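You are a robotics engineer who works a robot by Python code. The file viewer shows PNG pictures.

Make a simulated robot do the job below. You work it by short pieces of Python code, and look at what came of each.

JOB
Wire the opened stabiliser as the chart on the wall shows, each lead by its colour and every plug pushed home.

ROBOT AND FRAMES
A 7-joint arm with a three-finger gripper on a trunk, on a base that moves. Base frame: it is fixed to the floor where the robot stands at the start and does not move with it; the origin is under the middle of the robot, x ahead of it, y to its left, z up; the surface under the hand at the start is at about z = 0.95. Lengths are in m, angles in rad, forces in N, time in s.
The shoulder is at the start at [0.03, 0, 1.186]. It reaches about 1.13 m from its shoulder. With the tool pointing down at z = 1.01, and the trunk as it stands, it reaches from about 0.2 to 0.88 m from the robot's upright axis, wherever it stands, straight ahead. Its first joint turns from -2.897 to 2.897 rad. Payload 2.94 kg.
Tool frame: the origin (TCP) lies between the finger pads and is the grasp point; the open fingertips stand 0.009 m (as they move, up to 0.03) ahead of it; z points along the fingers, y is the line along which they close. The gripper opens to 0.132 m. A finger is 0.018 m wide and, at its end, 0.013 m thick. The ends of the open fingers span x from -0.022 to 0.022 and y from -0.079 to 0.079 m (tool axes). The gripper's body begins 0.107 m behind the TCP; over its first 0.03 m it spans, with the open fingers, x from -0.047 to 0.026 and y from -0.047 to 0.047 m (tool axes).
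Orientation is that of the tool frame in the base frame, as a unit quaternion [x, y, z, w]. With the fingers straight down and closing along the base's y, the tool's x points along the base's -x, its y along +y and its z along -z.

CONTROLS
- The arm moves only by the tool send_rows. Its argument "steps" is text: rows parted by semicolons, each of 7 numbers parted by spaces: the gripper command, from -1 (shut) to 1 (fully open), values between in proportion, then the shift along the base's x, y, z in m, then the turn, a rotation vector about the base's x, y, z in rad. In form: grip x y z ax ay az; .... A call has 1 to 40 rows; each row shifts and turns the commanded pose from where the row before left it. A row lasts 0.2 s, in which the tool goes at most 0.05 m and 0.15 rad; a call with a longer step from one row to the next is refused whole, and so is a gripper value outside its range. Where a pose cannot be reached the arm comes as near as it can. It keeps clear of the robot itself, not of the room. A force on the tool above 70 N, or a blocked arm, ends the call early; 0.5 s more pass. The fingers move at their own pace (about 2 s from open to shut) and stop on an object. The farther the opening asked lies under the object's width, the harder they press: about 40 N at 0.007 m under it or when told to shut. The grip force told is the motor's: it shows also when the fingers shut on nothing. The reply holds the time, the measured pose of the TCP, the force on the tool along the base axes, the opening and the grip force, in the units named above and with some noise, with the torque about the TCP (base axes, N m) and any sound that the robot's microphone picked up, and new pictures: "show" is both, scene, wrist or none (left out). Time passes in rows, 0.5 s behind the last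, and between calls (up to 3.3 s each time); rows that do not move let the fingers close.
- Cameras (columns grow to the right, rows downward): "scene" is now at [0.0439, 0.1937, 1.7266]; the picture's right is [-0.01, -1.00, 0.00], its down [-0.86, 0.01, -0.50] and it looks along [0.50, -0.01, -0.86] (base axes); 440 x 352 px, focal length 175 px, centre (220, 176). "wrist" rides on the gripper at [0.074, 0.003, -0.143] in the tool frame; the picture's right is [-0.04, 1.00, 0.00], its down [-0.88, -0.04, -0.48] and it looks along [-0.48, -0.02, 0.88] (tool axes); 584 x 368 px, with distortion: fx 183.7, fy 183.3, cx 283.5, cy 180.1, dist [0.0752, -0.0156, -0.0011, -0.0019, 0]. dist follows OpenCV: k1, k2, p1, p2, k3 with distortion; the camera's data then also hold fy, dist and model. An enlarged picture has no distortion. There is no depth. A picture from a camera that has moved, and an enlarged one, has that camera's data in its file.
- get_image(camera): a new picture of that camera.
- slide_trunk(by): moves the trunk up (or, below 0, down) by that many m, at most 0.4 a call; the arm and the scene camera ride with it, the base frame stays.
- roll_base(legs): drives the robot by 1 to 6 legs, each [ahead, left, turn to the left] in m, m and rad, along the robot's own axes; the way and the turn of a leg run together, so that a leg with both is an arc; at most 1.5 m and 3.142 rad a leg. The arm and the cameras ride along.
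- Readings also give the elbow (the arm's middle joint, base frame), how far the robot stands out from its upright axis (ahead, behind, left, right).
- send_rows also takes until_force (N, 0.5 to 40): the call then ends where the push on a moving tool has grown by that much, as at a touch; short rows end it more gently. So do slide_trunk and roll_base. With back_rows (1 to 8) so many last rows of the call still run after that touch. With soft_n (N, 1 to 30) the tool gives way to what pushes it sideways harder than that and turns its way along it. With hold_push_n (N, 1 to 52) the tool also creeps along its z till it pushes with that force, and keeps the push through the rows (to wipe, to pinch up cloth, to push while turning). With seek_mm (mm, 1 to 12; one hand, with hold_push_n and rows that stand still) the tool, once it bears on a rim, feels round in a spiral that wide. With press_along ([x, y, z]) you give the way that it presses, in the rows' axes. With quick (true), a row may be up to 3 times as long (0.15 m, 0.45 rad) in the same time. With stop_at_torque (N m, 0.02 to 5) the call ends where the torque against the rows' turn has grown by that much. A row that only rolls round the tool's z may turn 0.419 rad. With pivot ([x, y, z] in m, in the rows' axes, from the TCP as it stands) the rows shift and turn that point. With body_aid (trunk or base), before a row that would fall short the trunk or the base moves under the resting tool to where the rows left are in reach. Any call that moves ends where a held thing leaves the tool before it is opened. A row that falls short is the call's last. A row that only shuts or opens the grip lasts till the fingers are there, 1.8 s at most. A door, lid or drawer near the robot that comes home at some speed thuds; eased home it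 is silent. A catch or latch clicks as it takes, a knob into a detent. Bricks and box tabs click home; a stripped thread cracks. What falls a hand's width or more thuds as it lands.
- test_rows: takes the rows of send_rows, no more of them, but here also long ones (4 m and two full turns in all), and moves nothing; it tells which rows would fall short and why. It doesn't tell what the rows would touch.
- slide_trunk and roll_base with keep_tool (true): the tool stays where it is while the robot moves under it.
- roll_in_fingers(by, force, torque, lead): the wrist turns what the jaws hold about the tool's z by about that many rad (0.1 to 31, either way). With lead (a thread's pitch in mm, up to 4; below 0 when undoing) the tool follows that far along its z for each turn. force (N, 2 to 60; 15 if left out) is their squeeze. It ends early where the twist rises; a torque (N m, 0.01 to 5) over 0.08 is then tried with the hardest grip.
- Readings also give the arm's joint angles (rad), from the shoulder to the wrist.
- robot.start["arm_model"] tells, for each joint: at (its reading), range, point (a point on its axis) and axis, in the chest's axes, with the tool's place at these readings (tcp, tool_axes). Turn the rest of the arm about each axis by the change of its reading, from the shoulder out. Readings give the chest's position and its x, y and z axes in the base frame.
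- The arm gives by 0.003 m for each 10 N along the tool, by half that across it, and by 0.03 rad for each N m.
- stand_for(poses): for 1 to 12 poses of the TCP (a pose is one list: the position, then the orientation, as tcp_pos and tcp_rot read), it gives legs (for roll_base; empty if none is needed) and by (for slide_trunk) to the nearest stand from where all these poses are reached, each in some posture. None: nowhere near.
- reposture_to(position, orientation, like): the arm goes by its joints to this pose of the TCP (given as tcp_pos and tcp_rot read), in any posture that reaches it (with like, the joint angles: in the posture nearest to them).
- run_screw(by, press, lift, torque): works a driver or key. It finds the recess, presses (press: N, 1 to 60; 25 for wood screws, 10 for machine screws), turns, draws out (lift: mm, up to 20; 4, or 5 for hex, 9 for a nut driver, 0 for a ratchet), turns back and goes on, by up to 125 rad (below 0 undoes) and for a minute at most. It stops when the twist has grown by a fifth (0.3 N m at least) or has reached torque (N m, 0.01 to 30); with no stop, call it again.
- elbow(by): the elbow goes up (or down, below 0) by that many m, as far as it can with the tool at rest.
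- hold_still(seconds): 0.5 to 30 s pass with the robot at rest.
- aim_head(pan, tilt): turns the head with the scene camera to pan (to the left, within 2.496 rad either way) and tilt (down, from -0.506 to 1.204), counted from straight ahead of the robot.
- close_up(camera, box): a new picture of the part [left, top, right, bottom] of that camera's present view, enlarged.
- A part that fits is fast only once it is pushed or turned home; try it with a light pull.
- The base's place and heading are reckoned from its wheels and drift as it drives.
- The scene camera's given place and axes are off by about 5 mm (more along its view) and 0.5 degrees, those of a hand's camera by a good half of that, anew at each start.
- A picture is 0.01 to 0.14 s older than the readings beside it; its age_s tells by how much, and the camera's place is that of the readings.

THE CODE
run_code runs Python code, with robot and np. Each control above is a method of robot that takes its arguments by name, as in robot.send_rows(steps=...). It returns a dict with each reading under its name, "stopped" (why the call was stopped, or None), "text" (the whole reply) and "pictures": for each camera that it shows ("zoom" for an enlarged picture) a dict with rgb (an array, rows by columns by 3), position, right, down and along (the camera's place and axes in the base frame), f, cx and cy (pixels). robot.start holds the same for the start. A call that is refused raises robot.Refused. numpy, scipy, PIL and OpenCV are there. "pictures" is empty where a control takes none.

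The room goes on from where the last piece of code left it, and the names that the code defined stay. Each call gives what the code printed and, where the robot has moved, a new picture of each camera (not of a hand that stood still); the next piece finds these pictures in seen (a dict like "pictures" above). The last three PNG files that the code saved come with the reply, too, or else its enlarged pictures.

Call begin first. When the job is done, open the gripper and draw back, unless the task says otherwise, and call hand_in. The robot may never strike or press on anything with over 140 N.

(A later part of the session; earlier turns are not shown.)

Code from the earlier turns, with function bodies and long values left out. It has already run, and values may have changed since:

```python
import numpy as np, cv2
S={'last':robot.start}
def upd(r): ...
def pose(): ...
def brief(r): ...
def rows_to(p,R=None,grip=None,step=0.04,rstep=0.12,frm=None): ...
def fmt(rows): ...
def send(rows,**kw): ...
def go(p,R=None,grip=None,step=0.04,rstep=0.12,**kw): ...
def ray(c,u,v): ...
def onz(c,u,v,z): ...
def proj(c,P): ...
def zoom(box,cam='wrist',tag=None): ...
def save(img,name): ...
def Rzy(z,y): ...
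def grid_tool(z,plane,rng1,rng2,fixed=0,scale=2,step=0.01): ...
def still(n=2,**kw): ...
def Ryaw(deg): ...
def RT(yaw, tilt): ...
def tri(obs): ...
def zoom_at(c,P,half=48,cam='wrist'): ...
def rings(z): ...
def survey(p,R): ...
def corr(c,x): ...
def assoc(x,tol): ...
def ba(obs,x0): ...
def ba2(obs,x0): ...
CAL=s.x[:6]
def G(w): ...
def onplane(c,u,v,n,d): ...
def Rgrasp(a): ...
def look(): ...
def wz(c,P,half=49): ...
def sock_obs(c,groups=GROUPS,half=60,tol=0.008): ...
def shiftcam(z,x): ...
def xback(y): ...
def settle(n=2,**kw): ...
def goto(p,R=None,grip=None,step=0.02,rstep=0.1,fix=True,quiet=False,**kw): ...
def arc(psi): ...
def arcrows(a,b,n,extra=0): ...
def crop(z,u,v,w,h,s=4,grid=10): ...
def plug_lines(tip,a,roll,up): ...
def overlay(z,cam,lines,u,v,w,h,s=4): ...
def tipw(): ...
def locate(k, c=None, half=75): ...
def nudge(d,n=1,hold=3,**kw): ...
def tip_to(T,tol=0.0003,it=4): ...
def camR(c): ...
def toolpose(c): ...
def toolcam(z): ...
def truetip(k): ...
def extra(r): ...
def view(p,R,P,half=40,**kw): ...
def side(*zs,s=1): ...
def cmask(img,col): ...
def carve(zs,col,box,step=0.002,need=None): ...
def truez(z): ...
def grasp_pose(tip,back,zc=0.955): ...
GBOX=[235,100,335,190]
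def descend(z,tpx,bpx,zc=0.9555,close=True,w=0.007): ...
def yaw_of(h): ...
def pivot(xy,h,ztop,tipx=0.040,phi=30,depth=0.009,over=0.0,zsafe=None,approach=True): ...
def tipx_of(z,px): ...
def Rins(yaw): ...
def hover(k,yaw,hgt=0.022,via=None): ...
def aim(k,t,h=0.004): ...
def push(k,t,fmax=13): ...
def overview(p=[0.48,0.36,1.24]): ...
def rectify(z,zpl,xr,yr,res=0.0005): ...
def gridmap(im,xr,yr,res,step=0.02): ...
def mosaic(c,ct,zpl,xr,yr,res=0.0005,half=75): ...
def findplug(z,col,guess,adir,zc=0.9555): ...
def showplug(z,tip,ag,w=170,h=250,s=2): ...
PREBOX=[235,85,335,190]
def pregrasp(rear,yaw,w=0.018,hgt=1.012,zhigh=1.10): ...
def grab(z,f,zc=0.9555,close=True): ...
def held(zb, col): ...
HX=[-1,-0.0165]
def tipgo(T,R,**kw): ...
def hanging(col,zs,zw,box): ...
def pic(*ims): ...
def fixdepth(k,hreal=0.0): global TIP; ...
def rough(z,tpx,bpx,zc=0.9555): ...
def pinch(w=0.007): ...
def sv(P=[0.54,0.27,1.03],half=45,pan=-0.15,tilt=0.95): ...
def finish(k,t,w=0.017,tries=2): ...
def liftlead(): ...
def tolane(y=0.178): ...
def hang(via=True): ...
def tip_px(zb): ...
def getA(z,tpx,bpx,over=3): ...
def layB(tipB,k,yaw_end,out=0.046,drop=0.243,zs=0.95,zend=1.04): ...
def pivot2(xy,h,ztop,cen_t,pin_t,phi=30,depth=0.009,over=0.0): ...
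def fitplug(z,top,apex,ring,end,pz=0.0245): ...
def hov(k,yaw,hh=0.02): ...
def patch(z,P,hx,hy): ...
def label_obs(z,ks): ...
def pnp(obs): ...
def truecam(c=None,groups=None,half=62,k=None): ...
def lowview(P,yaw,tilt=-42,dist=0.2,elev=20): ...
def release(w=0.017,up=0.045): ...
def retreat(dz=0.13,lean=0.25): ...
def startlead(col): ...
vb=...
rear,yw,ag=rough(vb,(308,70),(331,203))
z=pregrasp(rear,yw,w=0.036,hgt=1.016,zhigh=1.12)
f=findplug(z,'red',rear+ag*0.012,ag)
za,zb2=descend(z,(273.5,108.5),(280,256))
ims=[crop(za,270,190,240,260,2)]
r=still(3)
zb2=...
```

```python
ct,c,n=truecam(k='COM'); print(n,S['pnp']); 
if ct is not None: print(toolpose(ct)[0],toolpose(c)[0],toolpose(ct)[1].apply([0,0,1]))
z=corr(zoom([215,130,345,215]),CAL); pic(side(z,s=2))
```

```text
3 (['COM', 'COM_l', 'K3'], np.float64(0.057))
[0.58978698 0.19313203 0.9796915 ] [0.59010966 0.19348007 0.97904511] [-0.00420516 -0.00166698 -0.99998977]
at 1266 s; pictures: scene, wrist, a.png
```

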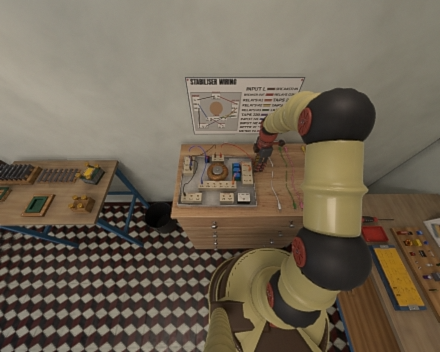

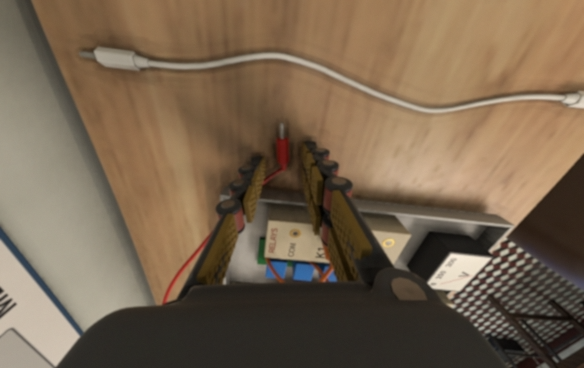

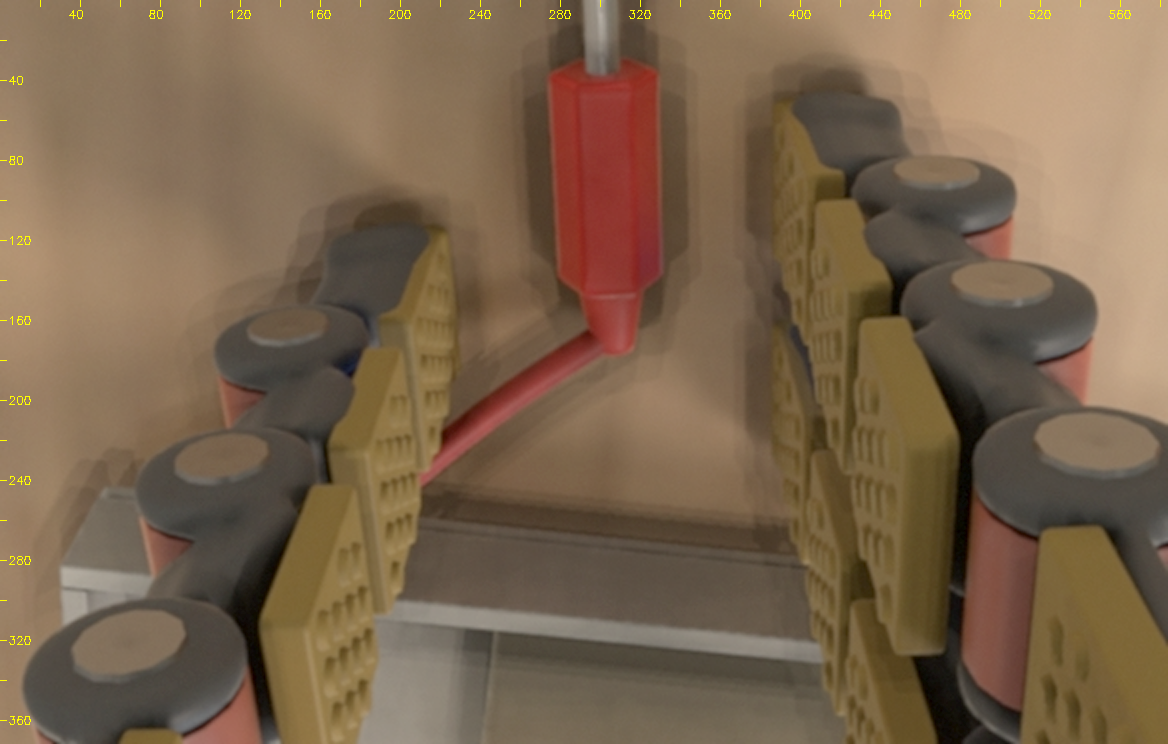

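```python
def descend(z,tpx,bpx,zc=0.9555,close=True,w=0.007):
    pc,Rc=toolpose(z)
    tip=onz(z,*tpx,zc); back=onz(z,*bpx,zc); ag=(tip-back)/np.linalg.norm(tip-back)
    Rg=Rgrasp(ag); rv=(Rg*Rc.inv()).as_rotvec()
    pg=tip-Rg.apply([0.040,-0.0009,0.0245]); d=pg-pc
    print('len',round(np.linalg.norm(tip-back),4),'d',d.round(4),'rv',rv.round(3))
    n=int(max(2,np.ceil(np.linalg.norm(d[:2])/0.005),np.ceil(np.linalg.norm(rv)/0.06)))
    send([[S['grip'],d[0]/n,d[1]/n,0,*(rv/n)]]*n+[[S['grip'],0,0,0,0,0,0]])
    dz=d[2]+0.004; n=int(np.ceil(abs(dz)/0.004))
    r=send([[S['grip'],0,0,dz/n,0,0,0]]*n+[[S['grip'],0,0,-0.001,0,0,0]]*8,until_force=3)
    still(2); za=corr(zoom(GBOX),CAL); zt=(r['tcp_pos'][2]+toolpose(za)[0][2])/2
    print('touch',r['stopped'] is not None,r['tcp_pos'],round(zt,4))
    if close and r['stopped'] and abs(zt-(zc+0.0238))<0.0018:
        return za,pinch(w)
    return za,None
nudge([0,0,0.001])
zb2=pinch(); v=tip_px(zb2); print(v); ims=[crop(zb2,280,190,160,260,2)]
if v and 84<v<103:
    tx=tipx_of(zb2,(275.5,v))
    p,R=pose(); goto(p+[0.01,0.0,0.025],R,fix=False,quiet=True,step=0.006)
    goto([0.67,0.20,1.025],RT(45,-15),step=0.008,fix=False,quiet=True)
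    zp=pivot([xback(0.255)-0.001,0.255],HX,0.975,tipx=tx,over=4)
    ims.append(crop(zp,258,170,110,200))
pic(*ims)
```

```text
t 1270.3 pos [0.5886, 0.1944, 1.0005] rot [0.755, -0.655, -0.003, 0.002] F [0.2, -0.3, -1.1] T [0.02, -0.02, 0.01] w 0.0107 ff 20.9 stop None
91
end of arc [0.76, -0.34, -0.16] 0.0102 20.2
t 1287.9 pos [0.6439, 0.2583, 1.0561] rot [-0.005, 0.965, 0.002, 0.261] F [-0.6, 0.7, 0.9] T [0.02, 0.02, 0.0] w 0.0102 ff 20.4 stop None
at 1288 s; pictures: scene, wrist, a.png
```

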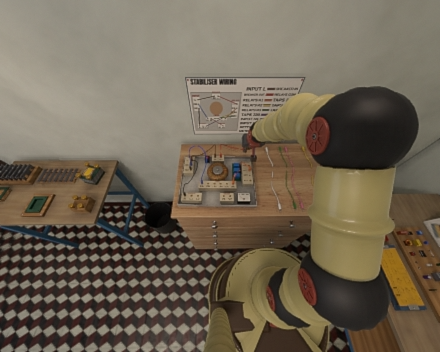

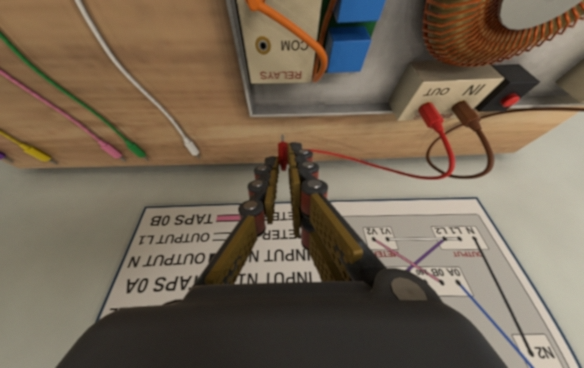

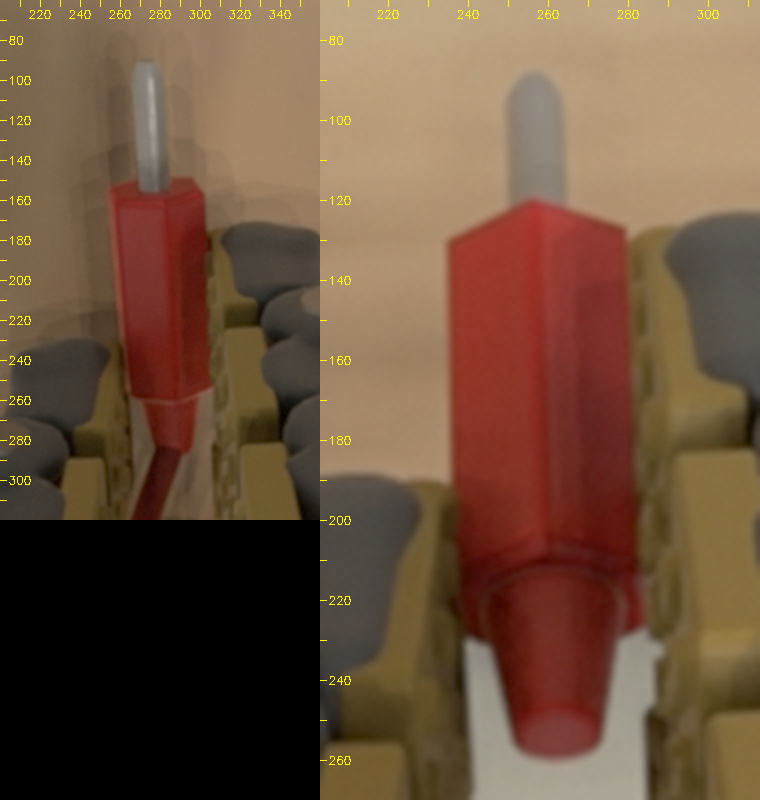

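```python
TIP,a=fitplug(zp,(256.5,87.5),(256.5,119),(261,224),(262,253),pz=0.026)
tipgo([0.67,0.28,1.12],Rins(20))
tipgo([0.67,0.33,1.21],Rins(70))
tipgo([0.67,0.26,1.12],Rins(90),step=0.008)
tipgo([0.66,0.22,1.03],Rins(92),step=0.006,until_force=3)
tipgo([0.59,0.225,1.02],Rins(92),step=0.005,until_force=3)
t,ims=hov('COM',92)
ims.append(sv([0.6,0.3,1.02],40)['rgb'])
pic(*ims)
```

```text
pinch [ 5.3 -0.8 26.2] alpha [29.5 -0.8] tip [22.1 -1.3 55.7] res 1.3
  true tip 5 [ 2.33 -0.72 20.31] axis [ 0.001 -0.009 -1.   ]
at 1311 s; pictures: scene, wrist, a.png
```

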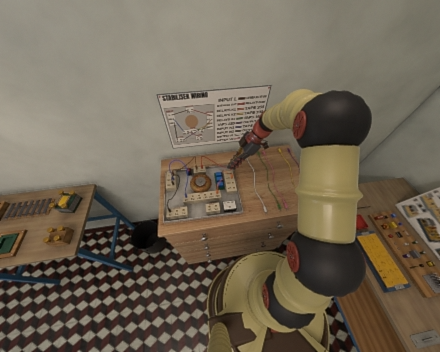

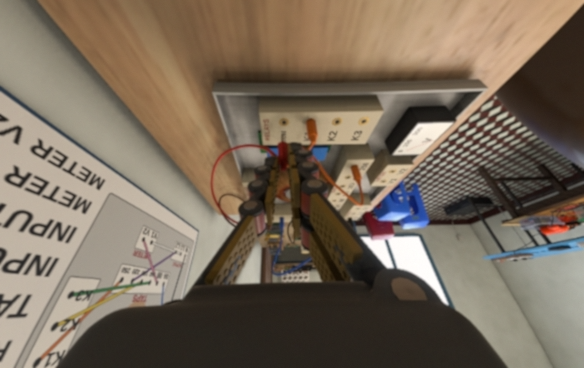

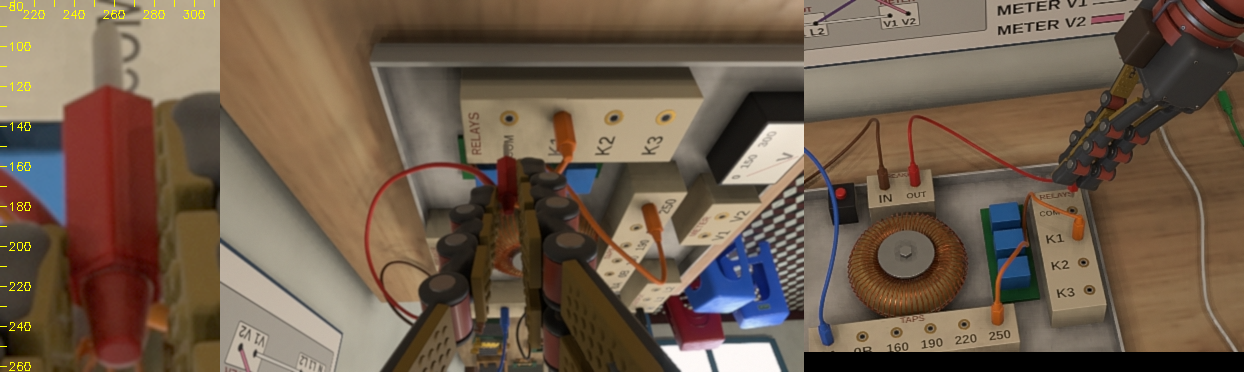

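```python
ok,ims=finish('COM',t,w=0.015)
if ok and retreat(0.10,0.3):
    ims.append(sv([0.56,0.32,1.02],45)['rgb'])
pic(*ims)
```

```text
true tip 5 [-0.28 -0.01  2.15] axis [ 0.   -0.01 -1.  ]
  true tip 5 [-0.12  0.31  4.49] axis [-0.001 -0.009 -1.   ]
  depth 3.1 [-0.55, -0.78, 3.54] None
  depth 6.3 [-1.41, -0.56, 3.98] []
  depth 8.5 [-2.19, -0.38, 9.48] []
  depth 10.1 [-1.42, -0.24, 9.72] []
  depth 13.0 [-1.19, -0.18, 9.13] ['heard: snap']
  depth 13.4 [-3.0, -0.09, 12.81] []
HOME
release None [0.5752, 0.2174, 1.0752] [1.1, 0.3, -0.1] []
retreat None [0.5782, 0.1875, 1.1764] []
at 1336 s; pictures: scene, wrist, a.png
```

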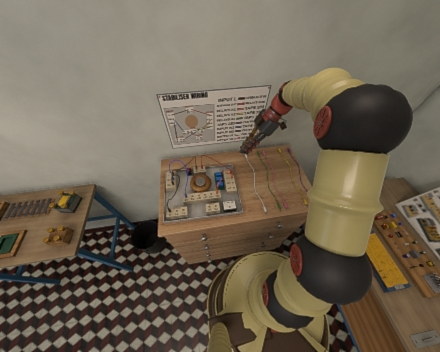

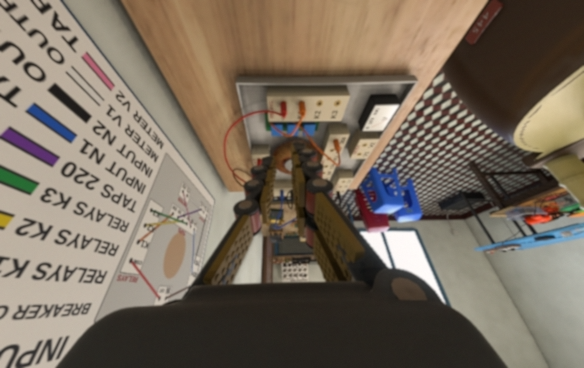

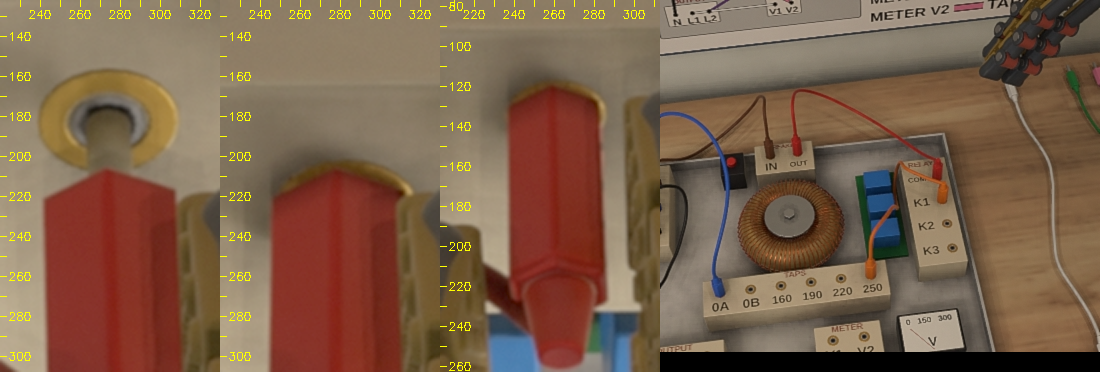

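```python
goto([0.50,0.05,1.2],RT(20,0),fix=False,quiet=True,step=0.03)
z,f=startlead('yellow')
pic(showplug(z,f[0],f[1],w=240,h=260,s=2) if f else z['rgb'],crop(z,285,190,200,260,2))
```

```text
body [ 0.3679 -0.0942] len 25.7 wid 10.9 yaw 0.7
at 1346 s; pictures: scene, wrist, a.png
```

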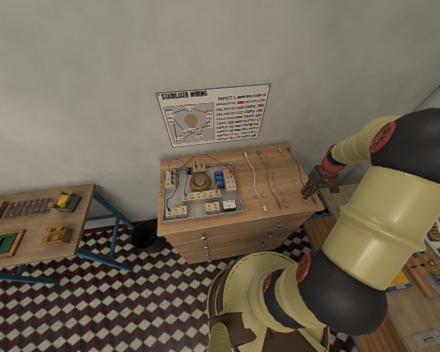

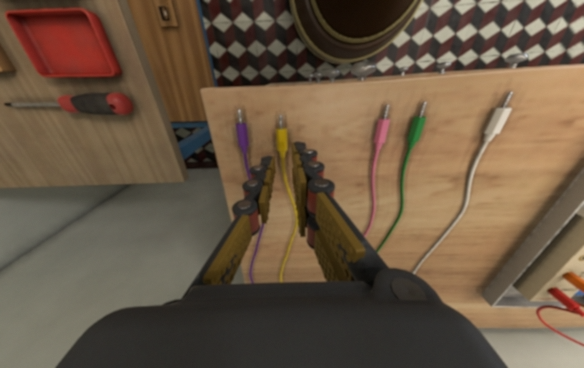

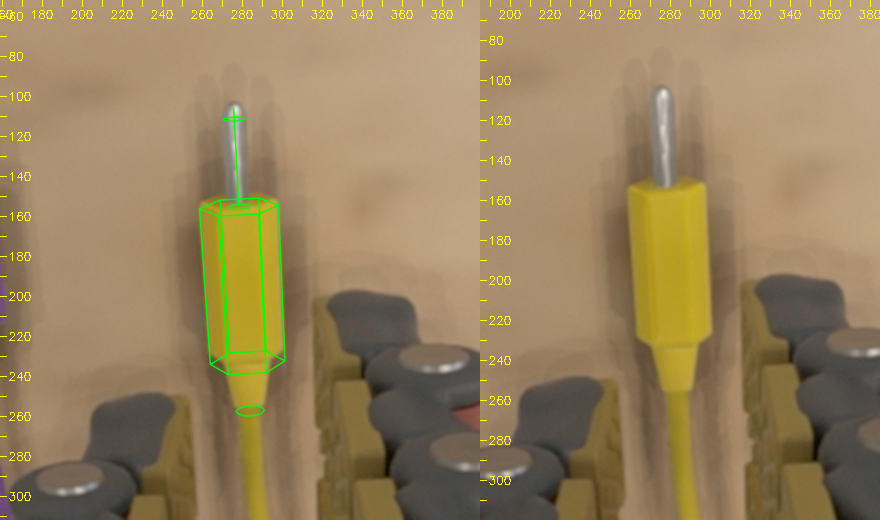

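```python
zp,ims=getA(z,(276.5,102.5),(284,255))
pic(*ims)
```

```text
len 0.0461 d [-0.0021 -0.0009 -0.0317] rv [-0.001 -0.003  0.006]
touch True [0.3792, -0.0944, 0.9786] 0.9781
t 1353.4 pos [0.3803, -0.0949, 0.9988] rot [-0.004, 1.0, 0.002, 0.0] F [0.3, 0.1, 0.3] T [0.01, 0.01, 0.0] w 0.0116 ff 21.3 stop None
tip row 102 0.03846346847785408 0.0116
end of arc [3.69, 0.54, 0.72] 0.01 17.7
t 1398.8 pos [0.4158, 0.2838, 1.0662] rot [-0.009, 0.966, 0.002, 0.259] F [-0.4, -0.7, 0.0] T [0.01, -0.02, -0.02] w 0.01 ff 17.4 stop None
at 1399 s; pictures: scene, wrist, a.png
```

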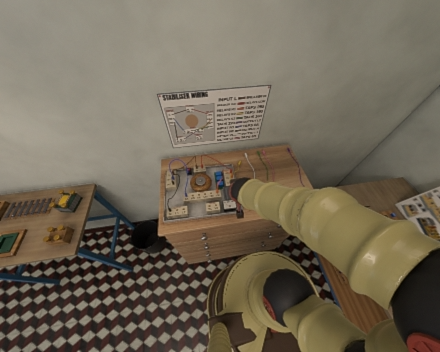

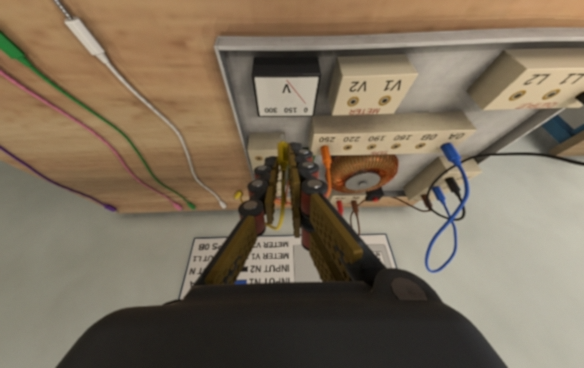

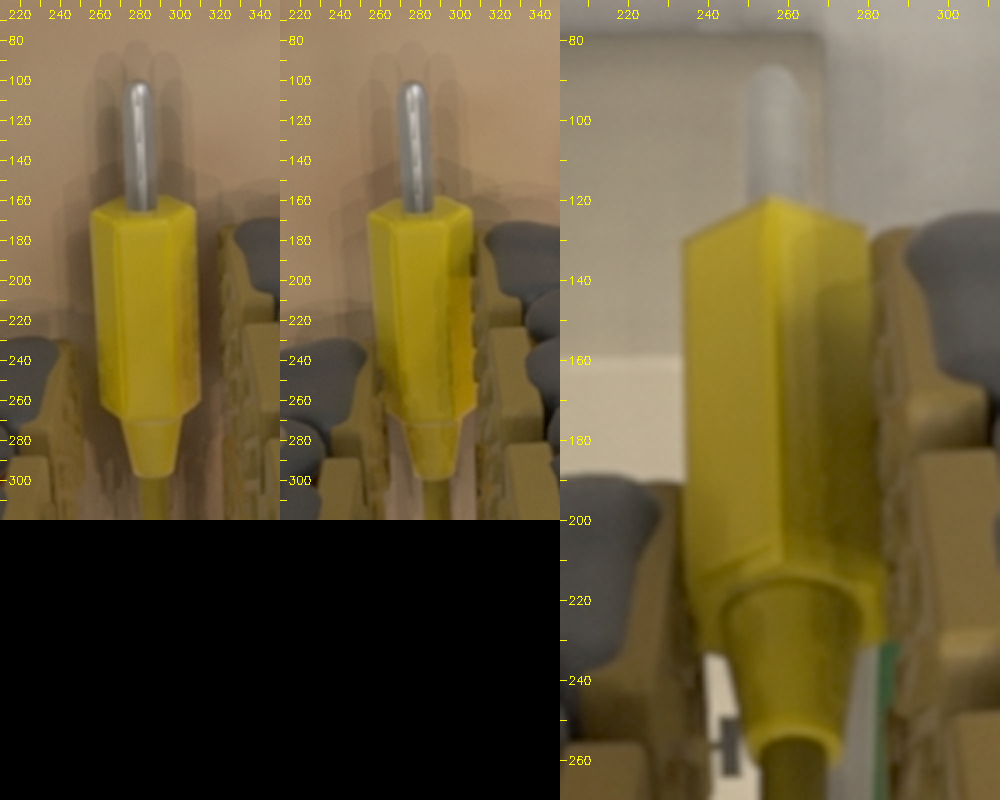

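```python
TIP,a=fitplug(zp,(256,85.5),(255.5,118.5),(260.5,226.5),(262,258),pz=0.0237)
hang()
t,ims=layB([0.41,0.147],'190',-55)
pic(*ims)
```

```text
pinch [ 5.7 -0.9 23.8] alpha [31.3 -0.8] tip [23.4 -1.3 52.9] res 0.8
lay yaw -102.79393273599433 dist 0.2543974640593885
  true tip 13 [ 1.03  0.37 18.89] axis [-0.001  0.003 -1.   ]
at 1435 s; pictures: scene, wrist, a.png
```

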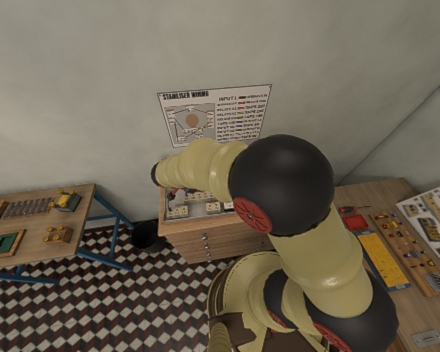

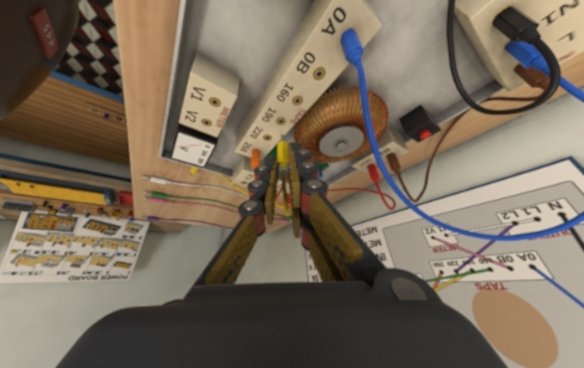

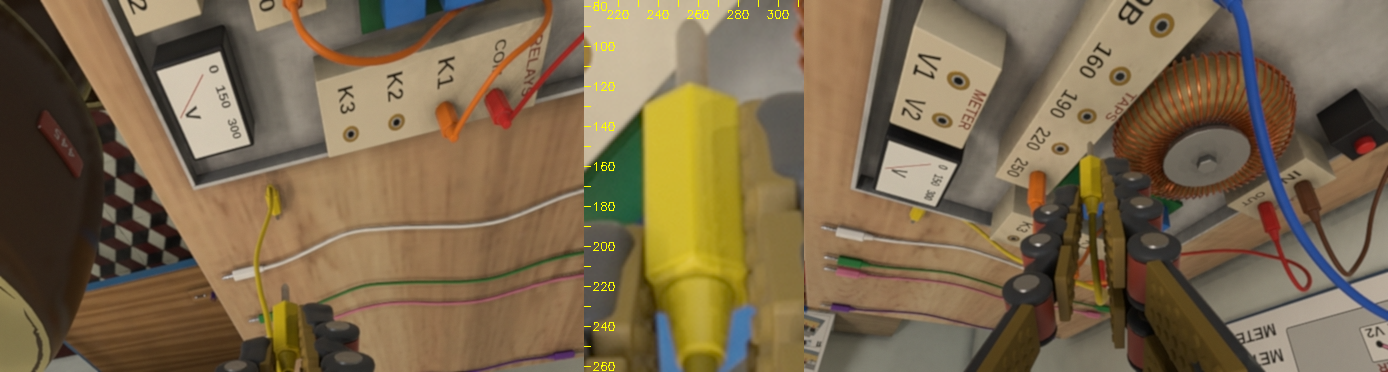

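```python
ok,ims=finish('190',t,w=0.016)
if ok and retreat(0.13,0.15):
    goto([0.42,0.28,1.22],RT(20,0),fix=False,quiet=True,step=0.02)
    vb=view([0.42,0.20,1.15],RT(80,0),[0.42,0.19,0.96],60); ims.append(side(vb))
pic(*ims)
```

```text
true tip 13 [-0.58 -0.64  3.97] axis [-0.     0.003 -1.   ]
  true tip 12 [-0.32 -0.08  3.61] axis [-0.001  0.003 -1.   ]
  depth 6.4 [0.27, -1.32, 3.08] None
  depth 9.4 [-0.32, -1.91, 4.32] []
  depth 10.7 [-0.04, -2.57, 6.94] []
  depth 10.7 [-0.46, -4.1, 10.45] []
  depth 14.5 [-1.13, -3.66, 8.34] ['heard: snap']
  depth 15.4 [-1.33, -4.41, 9.8] []
  depth 15.5 [0.37, -5.83, 14.62] []
HOME
release None [0.448, 0.4198, 1.0745] [-1.8, -0.8, -0.2] []
retreat None [0.4372, 0.4359, 1.203] []
at 1468 s; pictures: scene, wrist, a.png
```

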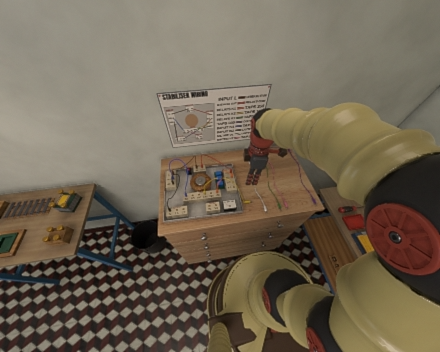

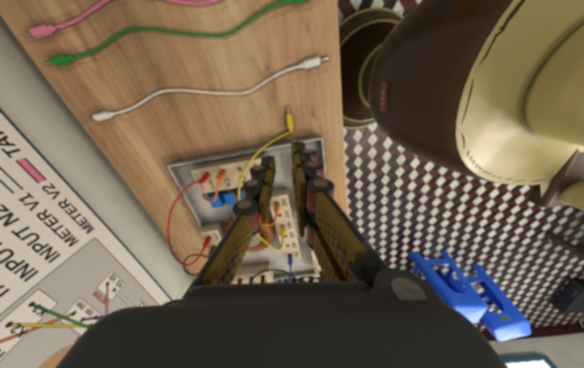

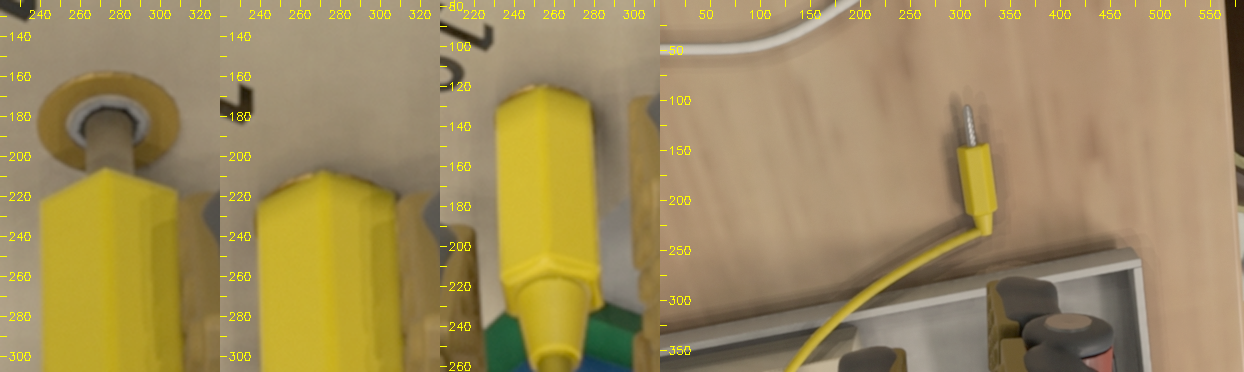

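```python
def relay_plug(z,tpx,bpx,newrear,newyaw,shift=0.010,zc=0.9555,w=0.024):
    # coarse grasp ahead of the cable, set the plug down at a better place and heading
    pc,Rc=toolpose(z); tip=onz(z,*tpx,zc); back=onz(z,*bpx,zc); ag=(tip-back)/np.linalg.norm(tip-back)
    q=proj(z,[tip+ag*shift,back+ag*shift])
    za,_=descend(z,q[0],q[1],zc,close=False)
    p,R=pose()
    if abs((p[2]+toolpose(za)[0][2])/2-(zc+0.0238))>0.002: print('not down'); return za,None
    nudge([0,0,0.0006],hold=1); r=send([[G(0.008),0,0,0,0,0,0]]*3); print('w',r['grip_width'],r['finger_force'])
    nudge([0,0,0.005],n=2,hold=1)
    Rn=RT(newyaw,0); pn=np.array([newrear[0],newrear[1],zc+0.030])-Rn.apply([0.002-shift,0,0])
    goto(pn,Rn,step=0.004,rstep=0.06,fix=False,quiet=True,until_force=4)
    r=send([[S['grip'],0,0,-0.001,0,0,0]]*9,until_force=3); print(r['stopped'] is not None,r['tcp_pos'])
    nudge([0,0,0.0005],hold=1); send([[G(w),0,0,0,0,0,0]]*2); nudge([0,0,0.03],n=6)
    nudge(Rn.apply([-shift,0,0]),n=2)
    return za,corr(zoom(PREBOX),CAL)
rear,yw,ag=rough(vb,(307,104),(327,234)); print(rear)
z=pregrasp(rear,yw,w=0.020,hgt=1.014,zhigh=1.12)
f=findplug(z,'yellow',rear+ag*0.012,ag)
ims=[showplug(z,f[0],f[1],w=240,h=300,s=2)]
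if f and 0.023<f[2]<0.027 and abs(yaw_of(f[1])-yw)<5:
    q=proj(z,[f[0],f[0]-f[1]*0.046])
    za,z=relay_plug(z,q[0],q[1],[rear[0]+0.004,0.177],33)
    ims.append(crop(za,280,200,200,260,2))
    if z: ims.append(crop(z,285,200,240,300,2))
pic(*ims)
```

```text
tip [0.4091 0.1659 0.9555] len 0.0459 yaw 87.8
[0.41055101 0.20387441 0.9555    ]
body [0.4074 0.1922] len 24.0 wid 10.4 yaw 89.4
len 0.046 d [-0.0014 -0.0094 -0.0331] rv [0.    0.002 0.023]
touch True [0.4079, 0.1972, 0.9787] 0.9787
w 0.0116 14.8
True [0.4081, 0.1728, 0.9789]
at 1492 s; pictures: scene, wrist, a.png
```

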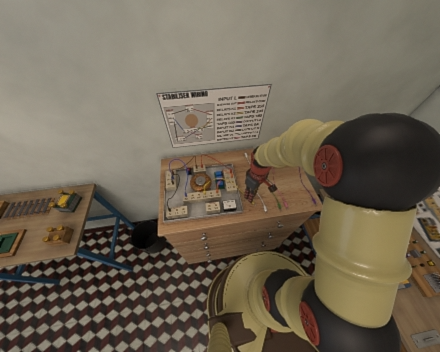

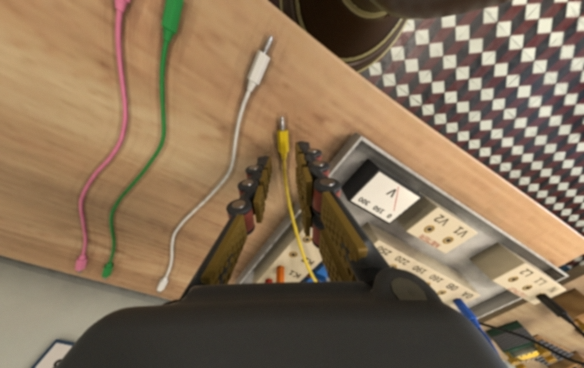

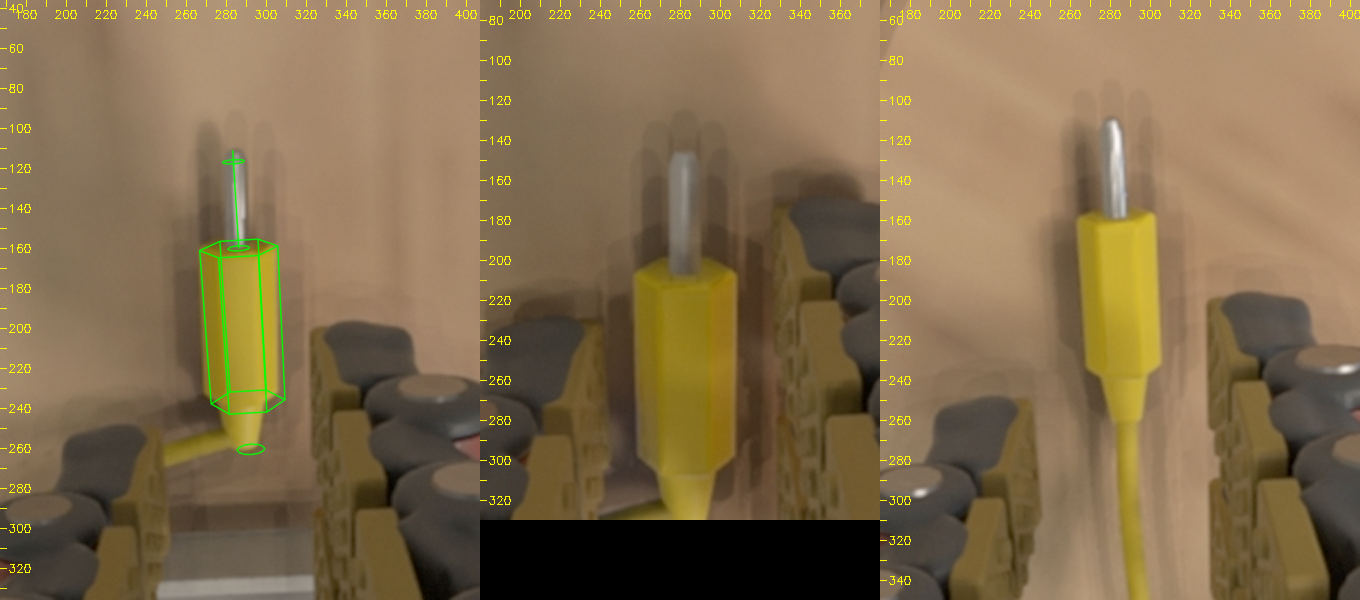

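```python
def getB(z,tpx,bpx,via,wall,over=4,zc=0.9555):
    za,zb=descend(z,tpx,bpx,zc); ims=[crop(za,280,190,140,260,2)]
    if zb is None: return None,ims
    ims.append(crop(zb,280,190,140,260,2))
    v=tip_px(zb); tx=tipx_of(zb,(275.5,v)) if v else None; print('tip row',v,tx,S['last']['grip_width'])
    if tx is None or not(0.038<tx<0.043) or not(0.0095<S['last']['grip_width']<0.0125): return None,ims
    for p,R in via: goto(p,R,fix=False,quiet=True,step=0.008)
    zp=pivot(wall[0],wall[1],wall[2],tipx=tx,depth=0.008,over=over)
    if zp is not None: ims.append(crop(zp,258,170,110,200))
    return zp,ims
VM=([0.4185,0.283],HX,0.986)
zp,ims=getB(z,(281,108),(288,260),[([0.41,0.19,1.05],RT(25,-10)),([0.43,0.25,1.07],RT(5,-25))],VM)
pic(*ims)
```

```text
len 0.0457 d [-0.0011 -0.0002 -0.0294] rv [ 0.    -0.005  0.006]
touch True [0.416, 0.1764, 0.9791] 0.9794
t 1499.5 pos [0.4174, 0.178, 0.9995] rot [-0.289, 0.957, -0.001, 0.0] F [0.7, 0.6, 0.1] T [-0.01, 0.05, -0.01] w 0.0114 ff 20.6 stop None
tip row 99 0.039078224447190855 0.0114
end of arc [3.53, 0.35, -0.15] 0.01 16.5
t 1515.9 pos [0.4134, 0.2848, 1.0663] rot [-0.009, 0.966, 0.002, 0.259] F [-1.0, -0.7, 0.5] T [-0.01, -0.01, -0.02] w 0.01 ff 16.8 stop None
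at 1516 s; pictures: scene, wrist, a.png
```

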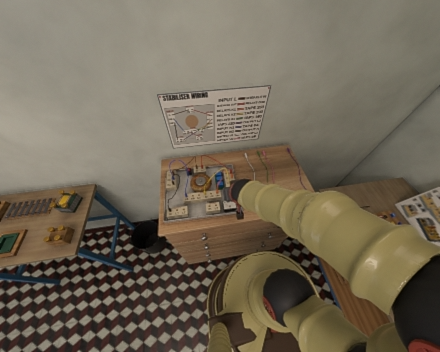

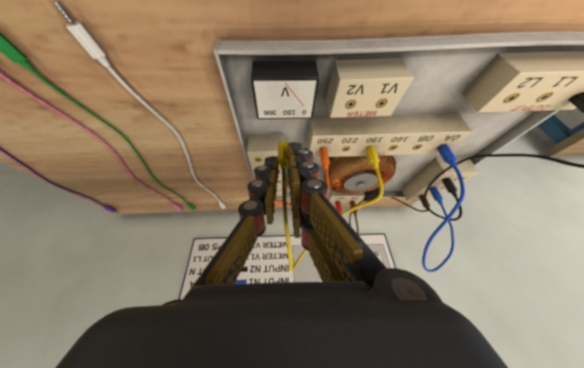

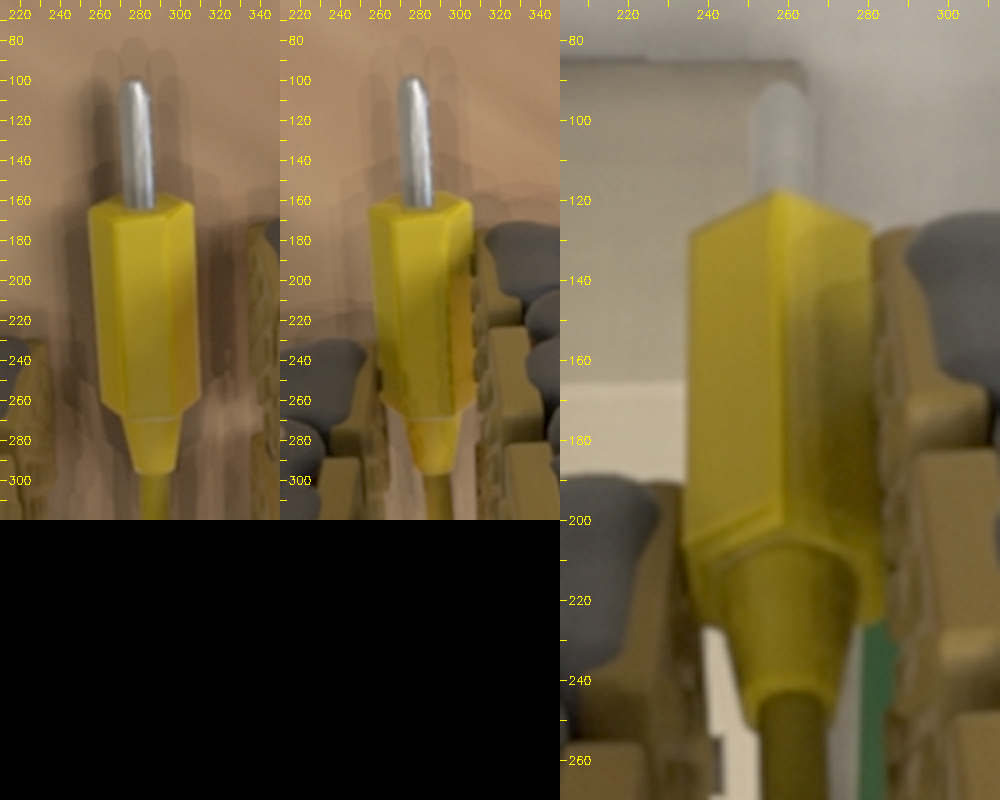

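```python
TIP,a=fitplug(zp,(258,90.5),(258,116.5),(260,218),(261.5,247))
tipgo([0.45,0.25,1.03],Rins(30),step=0.008)
tipgo([0.505,0.225,1.03],Rins(85),step=0.006,until_force=3)
t,ims=hov('K2',88)
ims.append(sv([0.52,0.3,1.03],40)['rgb'])
pic(*ims)
```

```text
pinch [ 7.  -0.8 24.5] alpha [25.2 -0.3] tip [21.5 -1.  55.3] res 0.6
  true tip 4 [ 2.16 -1.04 19.29] axis [-0.001  0.002 -1.   ]
at 1525 s; pictures: scene, wrist, a.png
```

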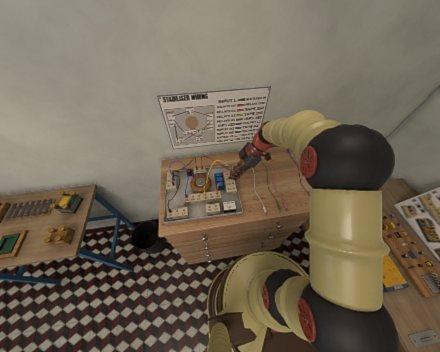

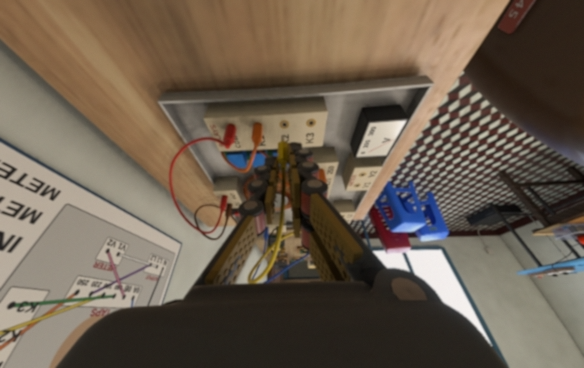

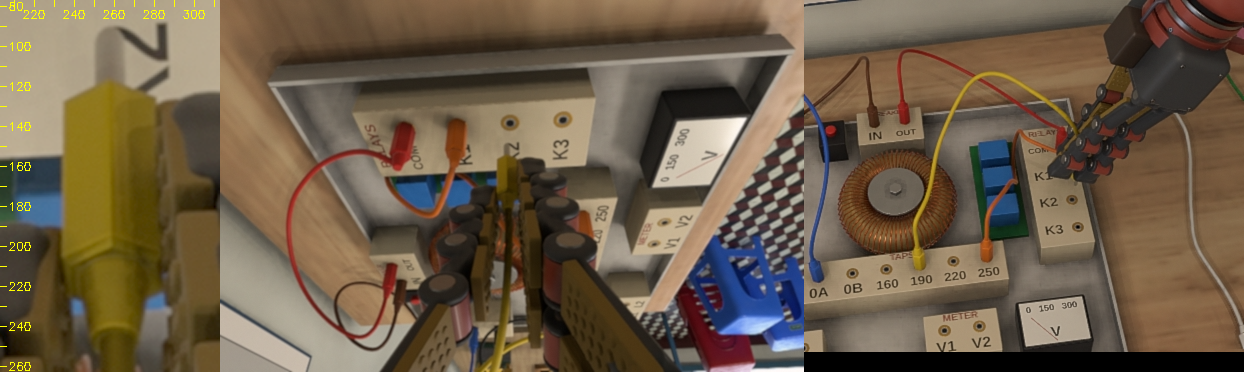

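```python
ok,ims=finish('K2',t,w=0.015)
if ok and retreat(0.10,0.4):
    ims.append(sv([0.52,0.32,1.03],45)['rgb'])
    goto([0.46,0.08,1.2],RT(20,0),fix=False,quiet=True,step=0.03)
    z,f=startlead('green'); ims.append(crop(z,285,190,200,260,2))
pic(*ims)
```

```text
true tip 2 [0.05 0.33 3.73] axis [-0.001  0.003 -1.   ]
  depth 5.2 [1.03, 2.54, 2.22] None
  depth 8.0 [2.18, 0.79, 3.9] []
  depth 10.9 [-1.0, 1.7, 9.77] []
  depth 13.9 [-1.22, 2.05, 10.02] []
  depth 15.4 [0.12, 1.64, 8.0] ['heard: snap']
  depth 15.9 [0.64, 2.03, 10.21] []
  depth 16.5 [-1.44, 1.1, 18.0] []
HOME
release None [0.512, 0.2272, 1.0779] [0.3, 0.4, 1.6] []
retreat None [0.5108, 0.187, 1.1757] []
body [0.3626 0.0427] len 24.8 wid 9.9 yaw -0.7
at 1559 s; pictures: scene, wrist, a.png
```

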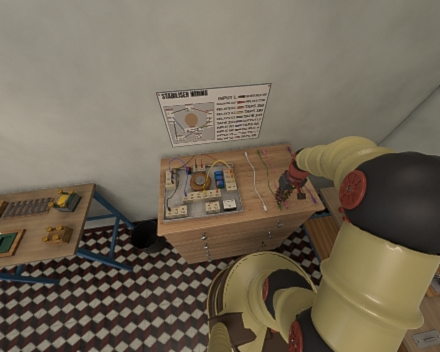

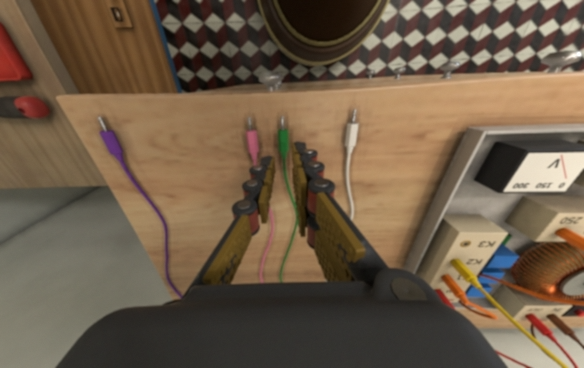

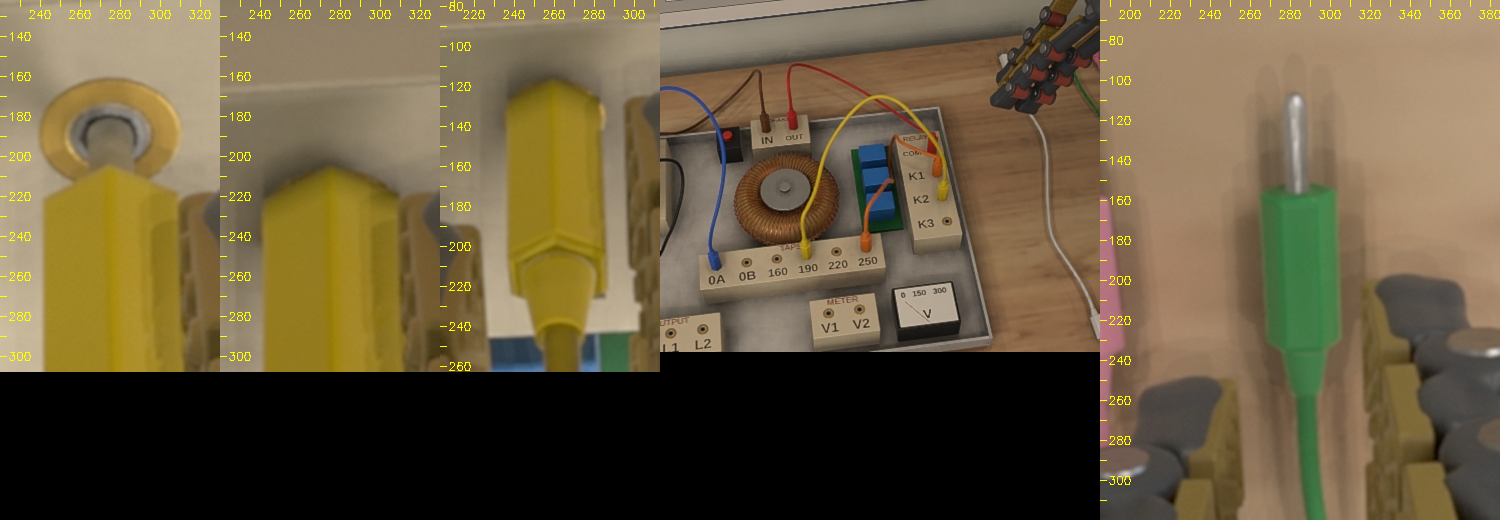

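```python
zp,ims=getA(z,(282.5,106),(288,257),over=5)
pic(*ims)
```

```text
len 0.0457 d [-0.001   0.0003 -0.0311] rv [-0.     0.002 -0.003]
touch True [0.3761, 0.0436, 0.978] 0.9789
t 1568.0 pos [0.3765, 0.0438, 0.9992] rot [-0.001, 1.0, 0.0, 0.001] F [0.1, 0.1, 0.1] T [0.01, 0.01, 0.02] w 0.0119 ff 15.9 stop None
tip row 96 0.03969074239660142 0.0119
end of arc [3.92, -0.17, 0.47] 0.0099 16.7
t 1610.1 pos [0.413, 0.285, 1.067] rot [-0.012, 0.966, 0.003, 0.258] F [0.4, -0.6, 0.6] T [-0.05, 0.02, 0.0] w 0.0099 ff 16.7 stop None
at 1610 s; pictures: scene, wrist, a.png
```

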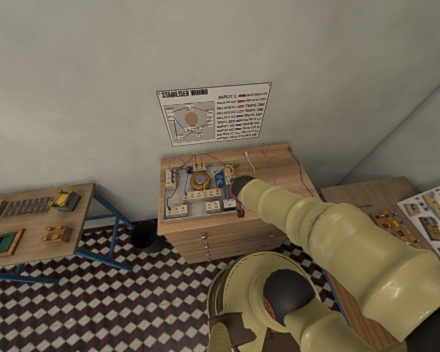

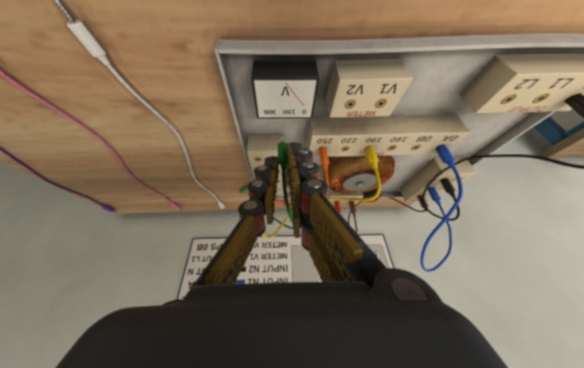

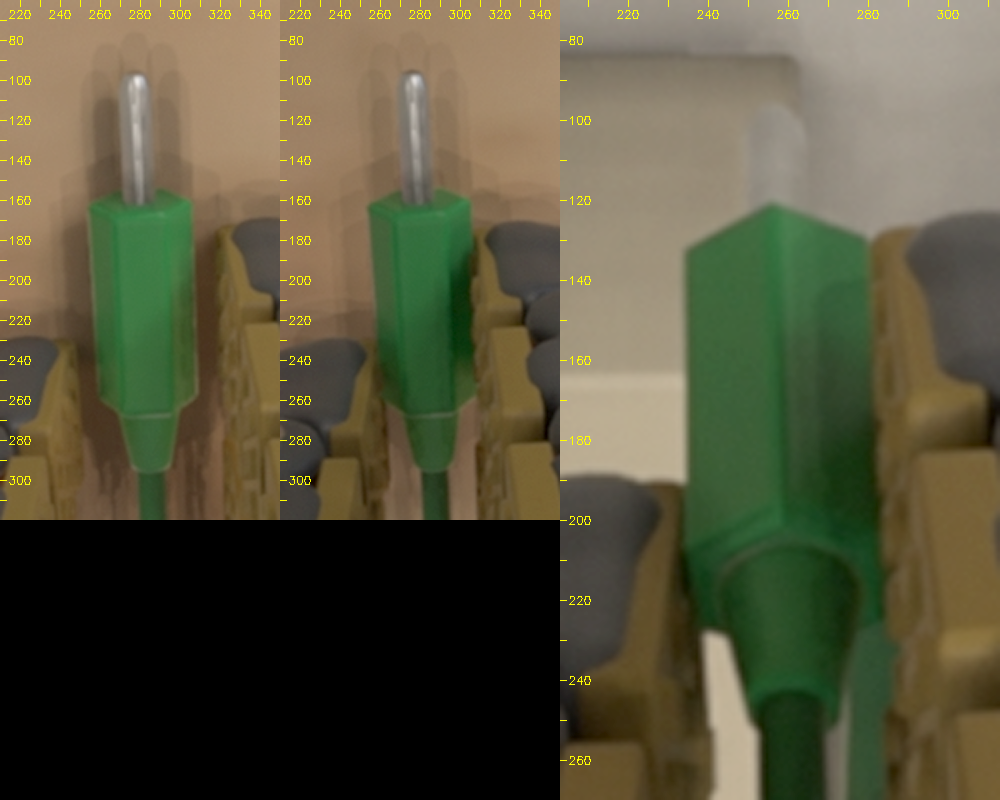

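```python
TIP,a=fitplug(zp,(256.5,95.5),(256.5,120.5),(260,218.5),(261.5,247))
tipgo([0.44,0.24,1.12],Rins(0))
hang()
t,ims=layB([0.675,0.15],'K3',8)
pic(*ims)
```

```text
pinch [ 6.7 -0.9 24.6] alpha [23.2 -0.9] tip [20.1 -1.4 55.9] res 0.9
lay yaw -27.177429916892475 dist 0.21482091360656522
  true tip 6 [ 2.4  -0.28 20.95] axis [ 0.007  0.003 -1.   ]
at 1644 s; pictures: scene, wrist, a.png
```

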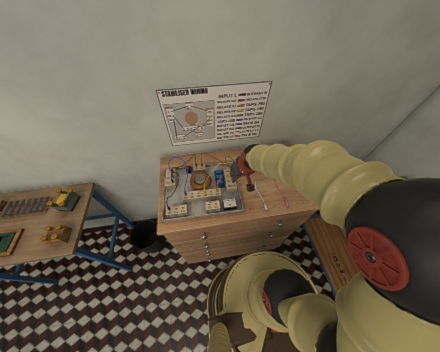

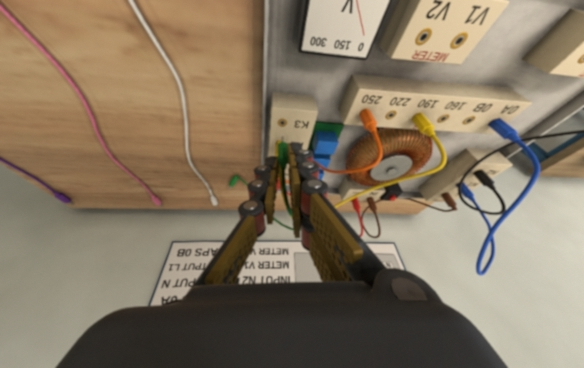

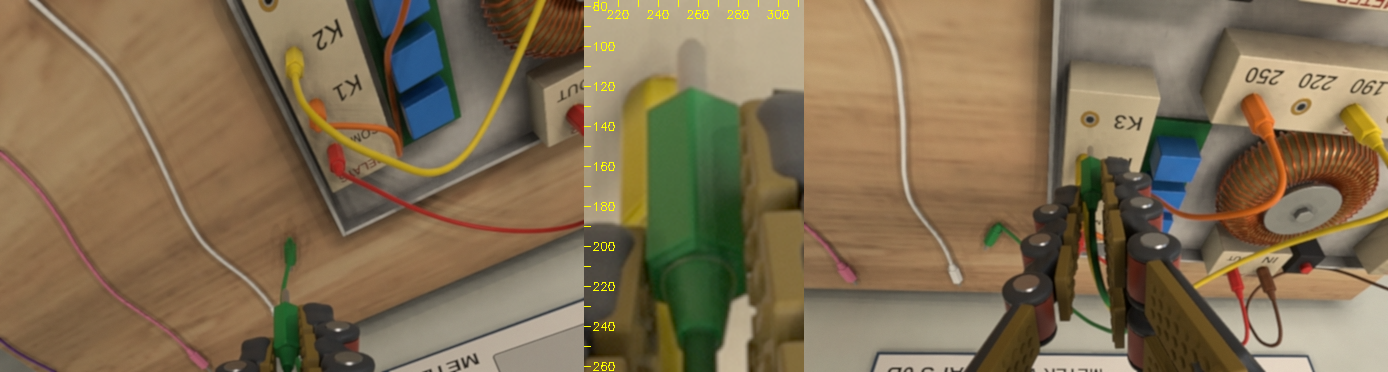

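```python
ok,ims=finish('K3',t,w=0.016)
if ok and retreat(0.13,0.3):
    goto([0.52,0.14,1.22],RT(70,0),fix=False,quiet=True,step=0.02)
    vb=view([0.62,0.16,1.17],RT(130,0),[0.63,0.18,0.96],60); ims.append(side(vb))
pic(*ims)
```

```text
true tip 5 [-0.19  0.9   3.92] axis [ 0.006  0.003 -1.   ]
  true tip 5 [-0.4   0.12  4.4 ] axis [ 0.004  0.002 -1.   ]
  depth 4.7 [0.52, 1.55, 2.31] None
  depth 9.2 [2.6, -1.06, 3.48] []
  depth 9.1 [0.58, -0.87, 6.17] []
  depth 9.4 [-0.62, -0.3, 8.73] []
  depth 11.0 [0.59, -0.27, 10.55] []
  depth 14.5 [-0.4, 1.78, 7.56] ['heard: snap']
  depth 15.0 [-0.63, 0.19, 8.78] []
  depth 15.1 [-2.59, 0.5, 14.87] []
HOME
release None [0.4609, 0.2462, 1.077] [0.0, 0.0, 0.5] []
retreat None [0.4226, 0.2382, 1.2071] []
at 1678 s; pictures: scene, wrist, a.png
```

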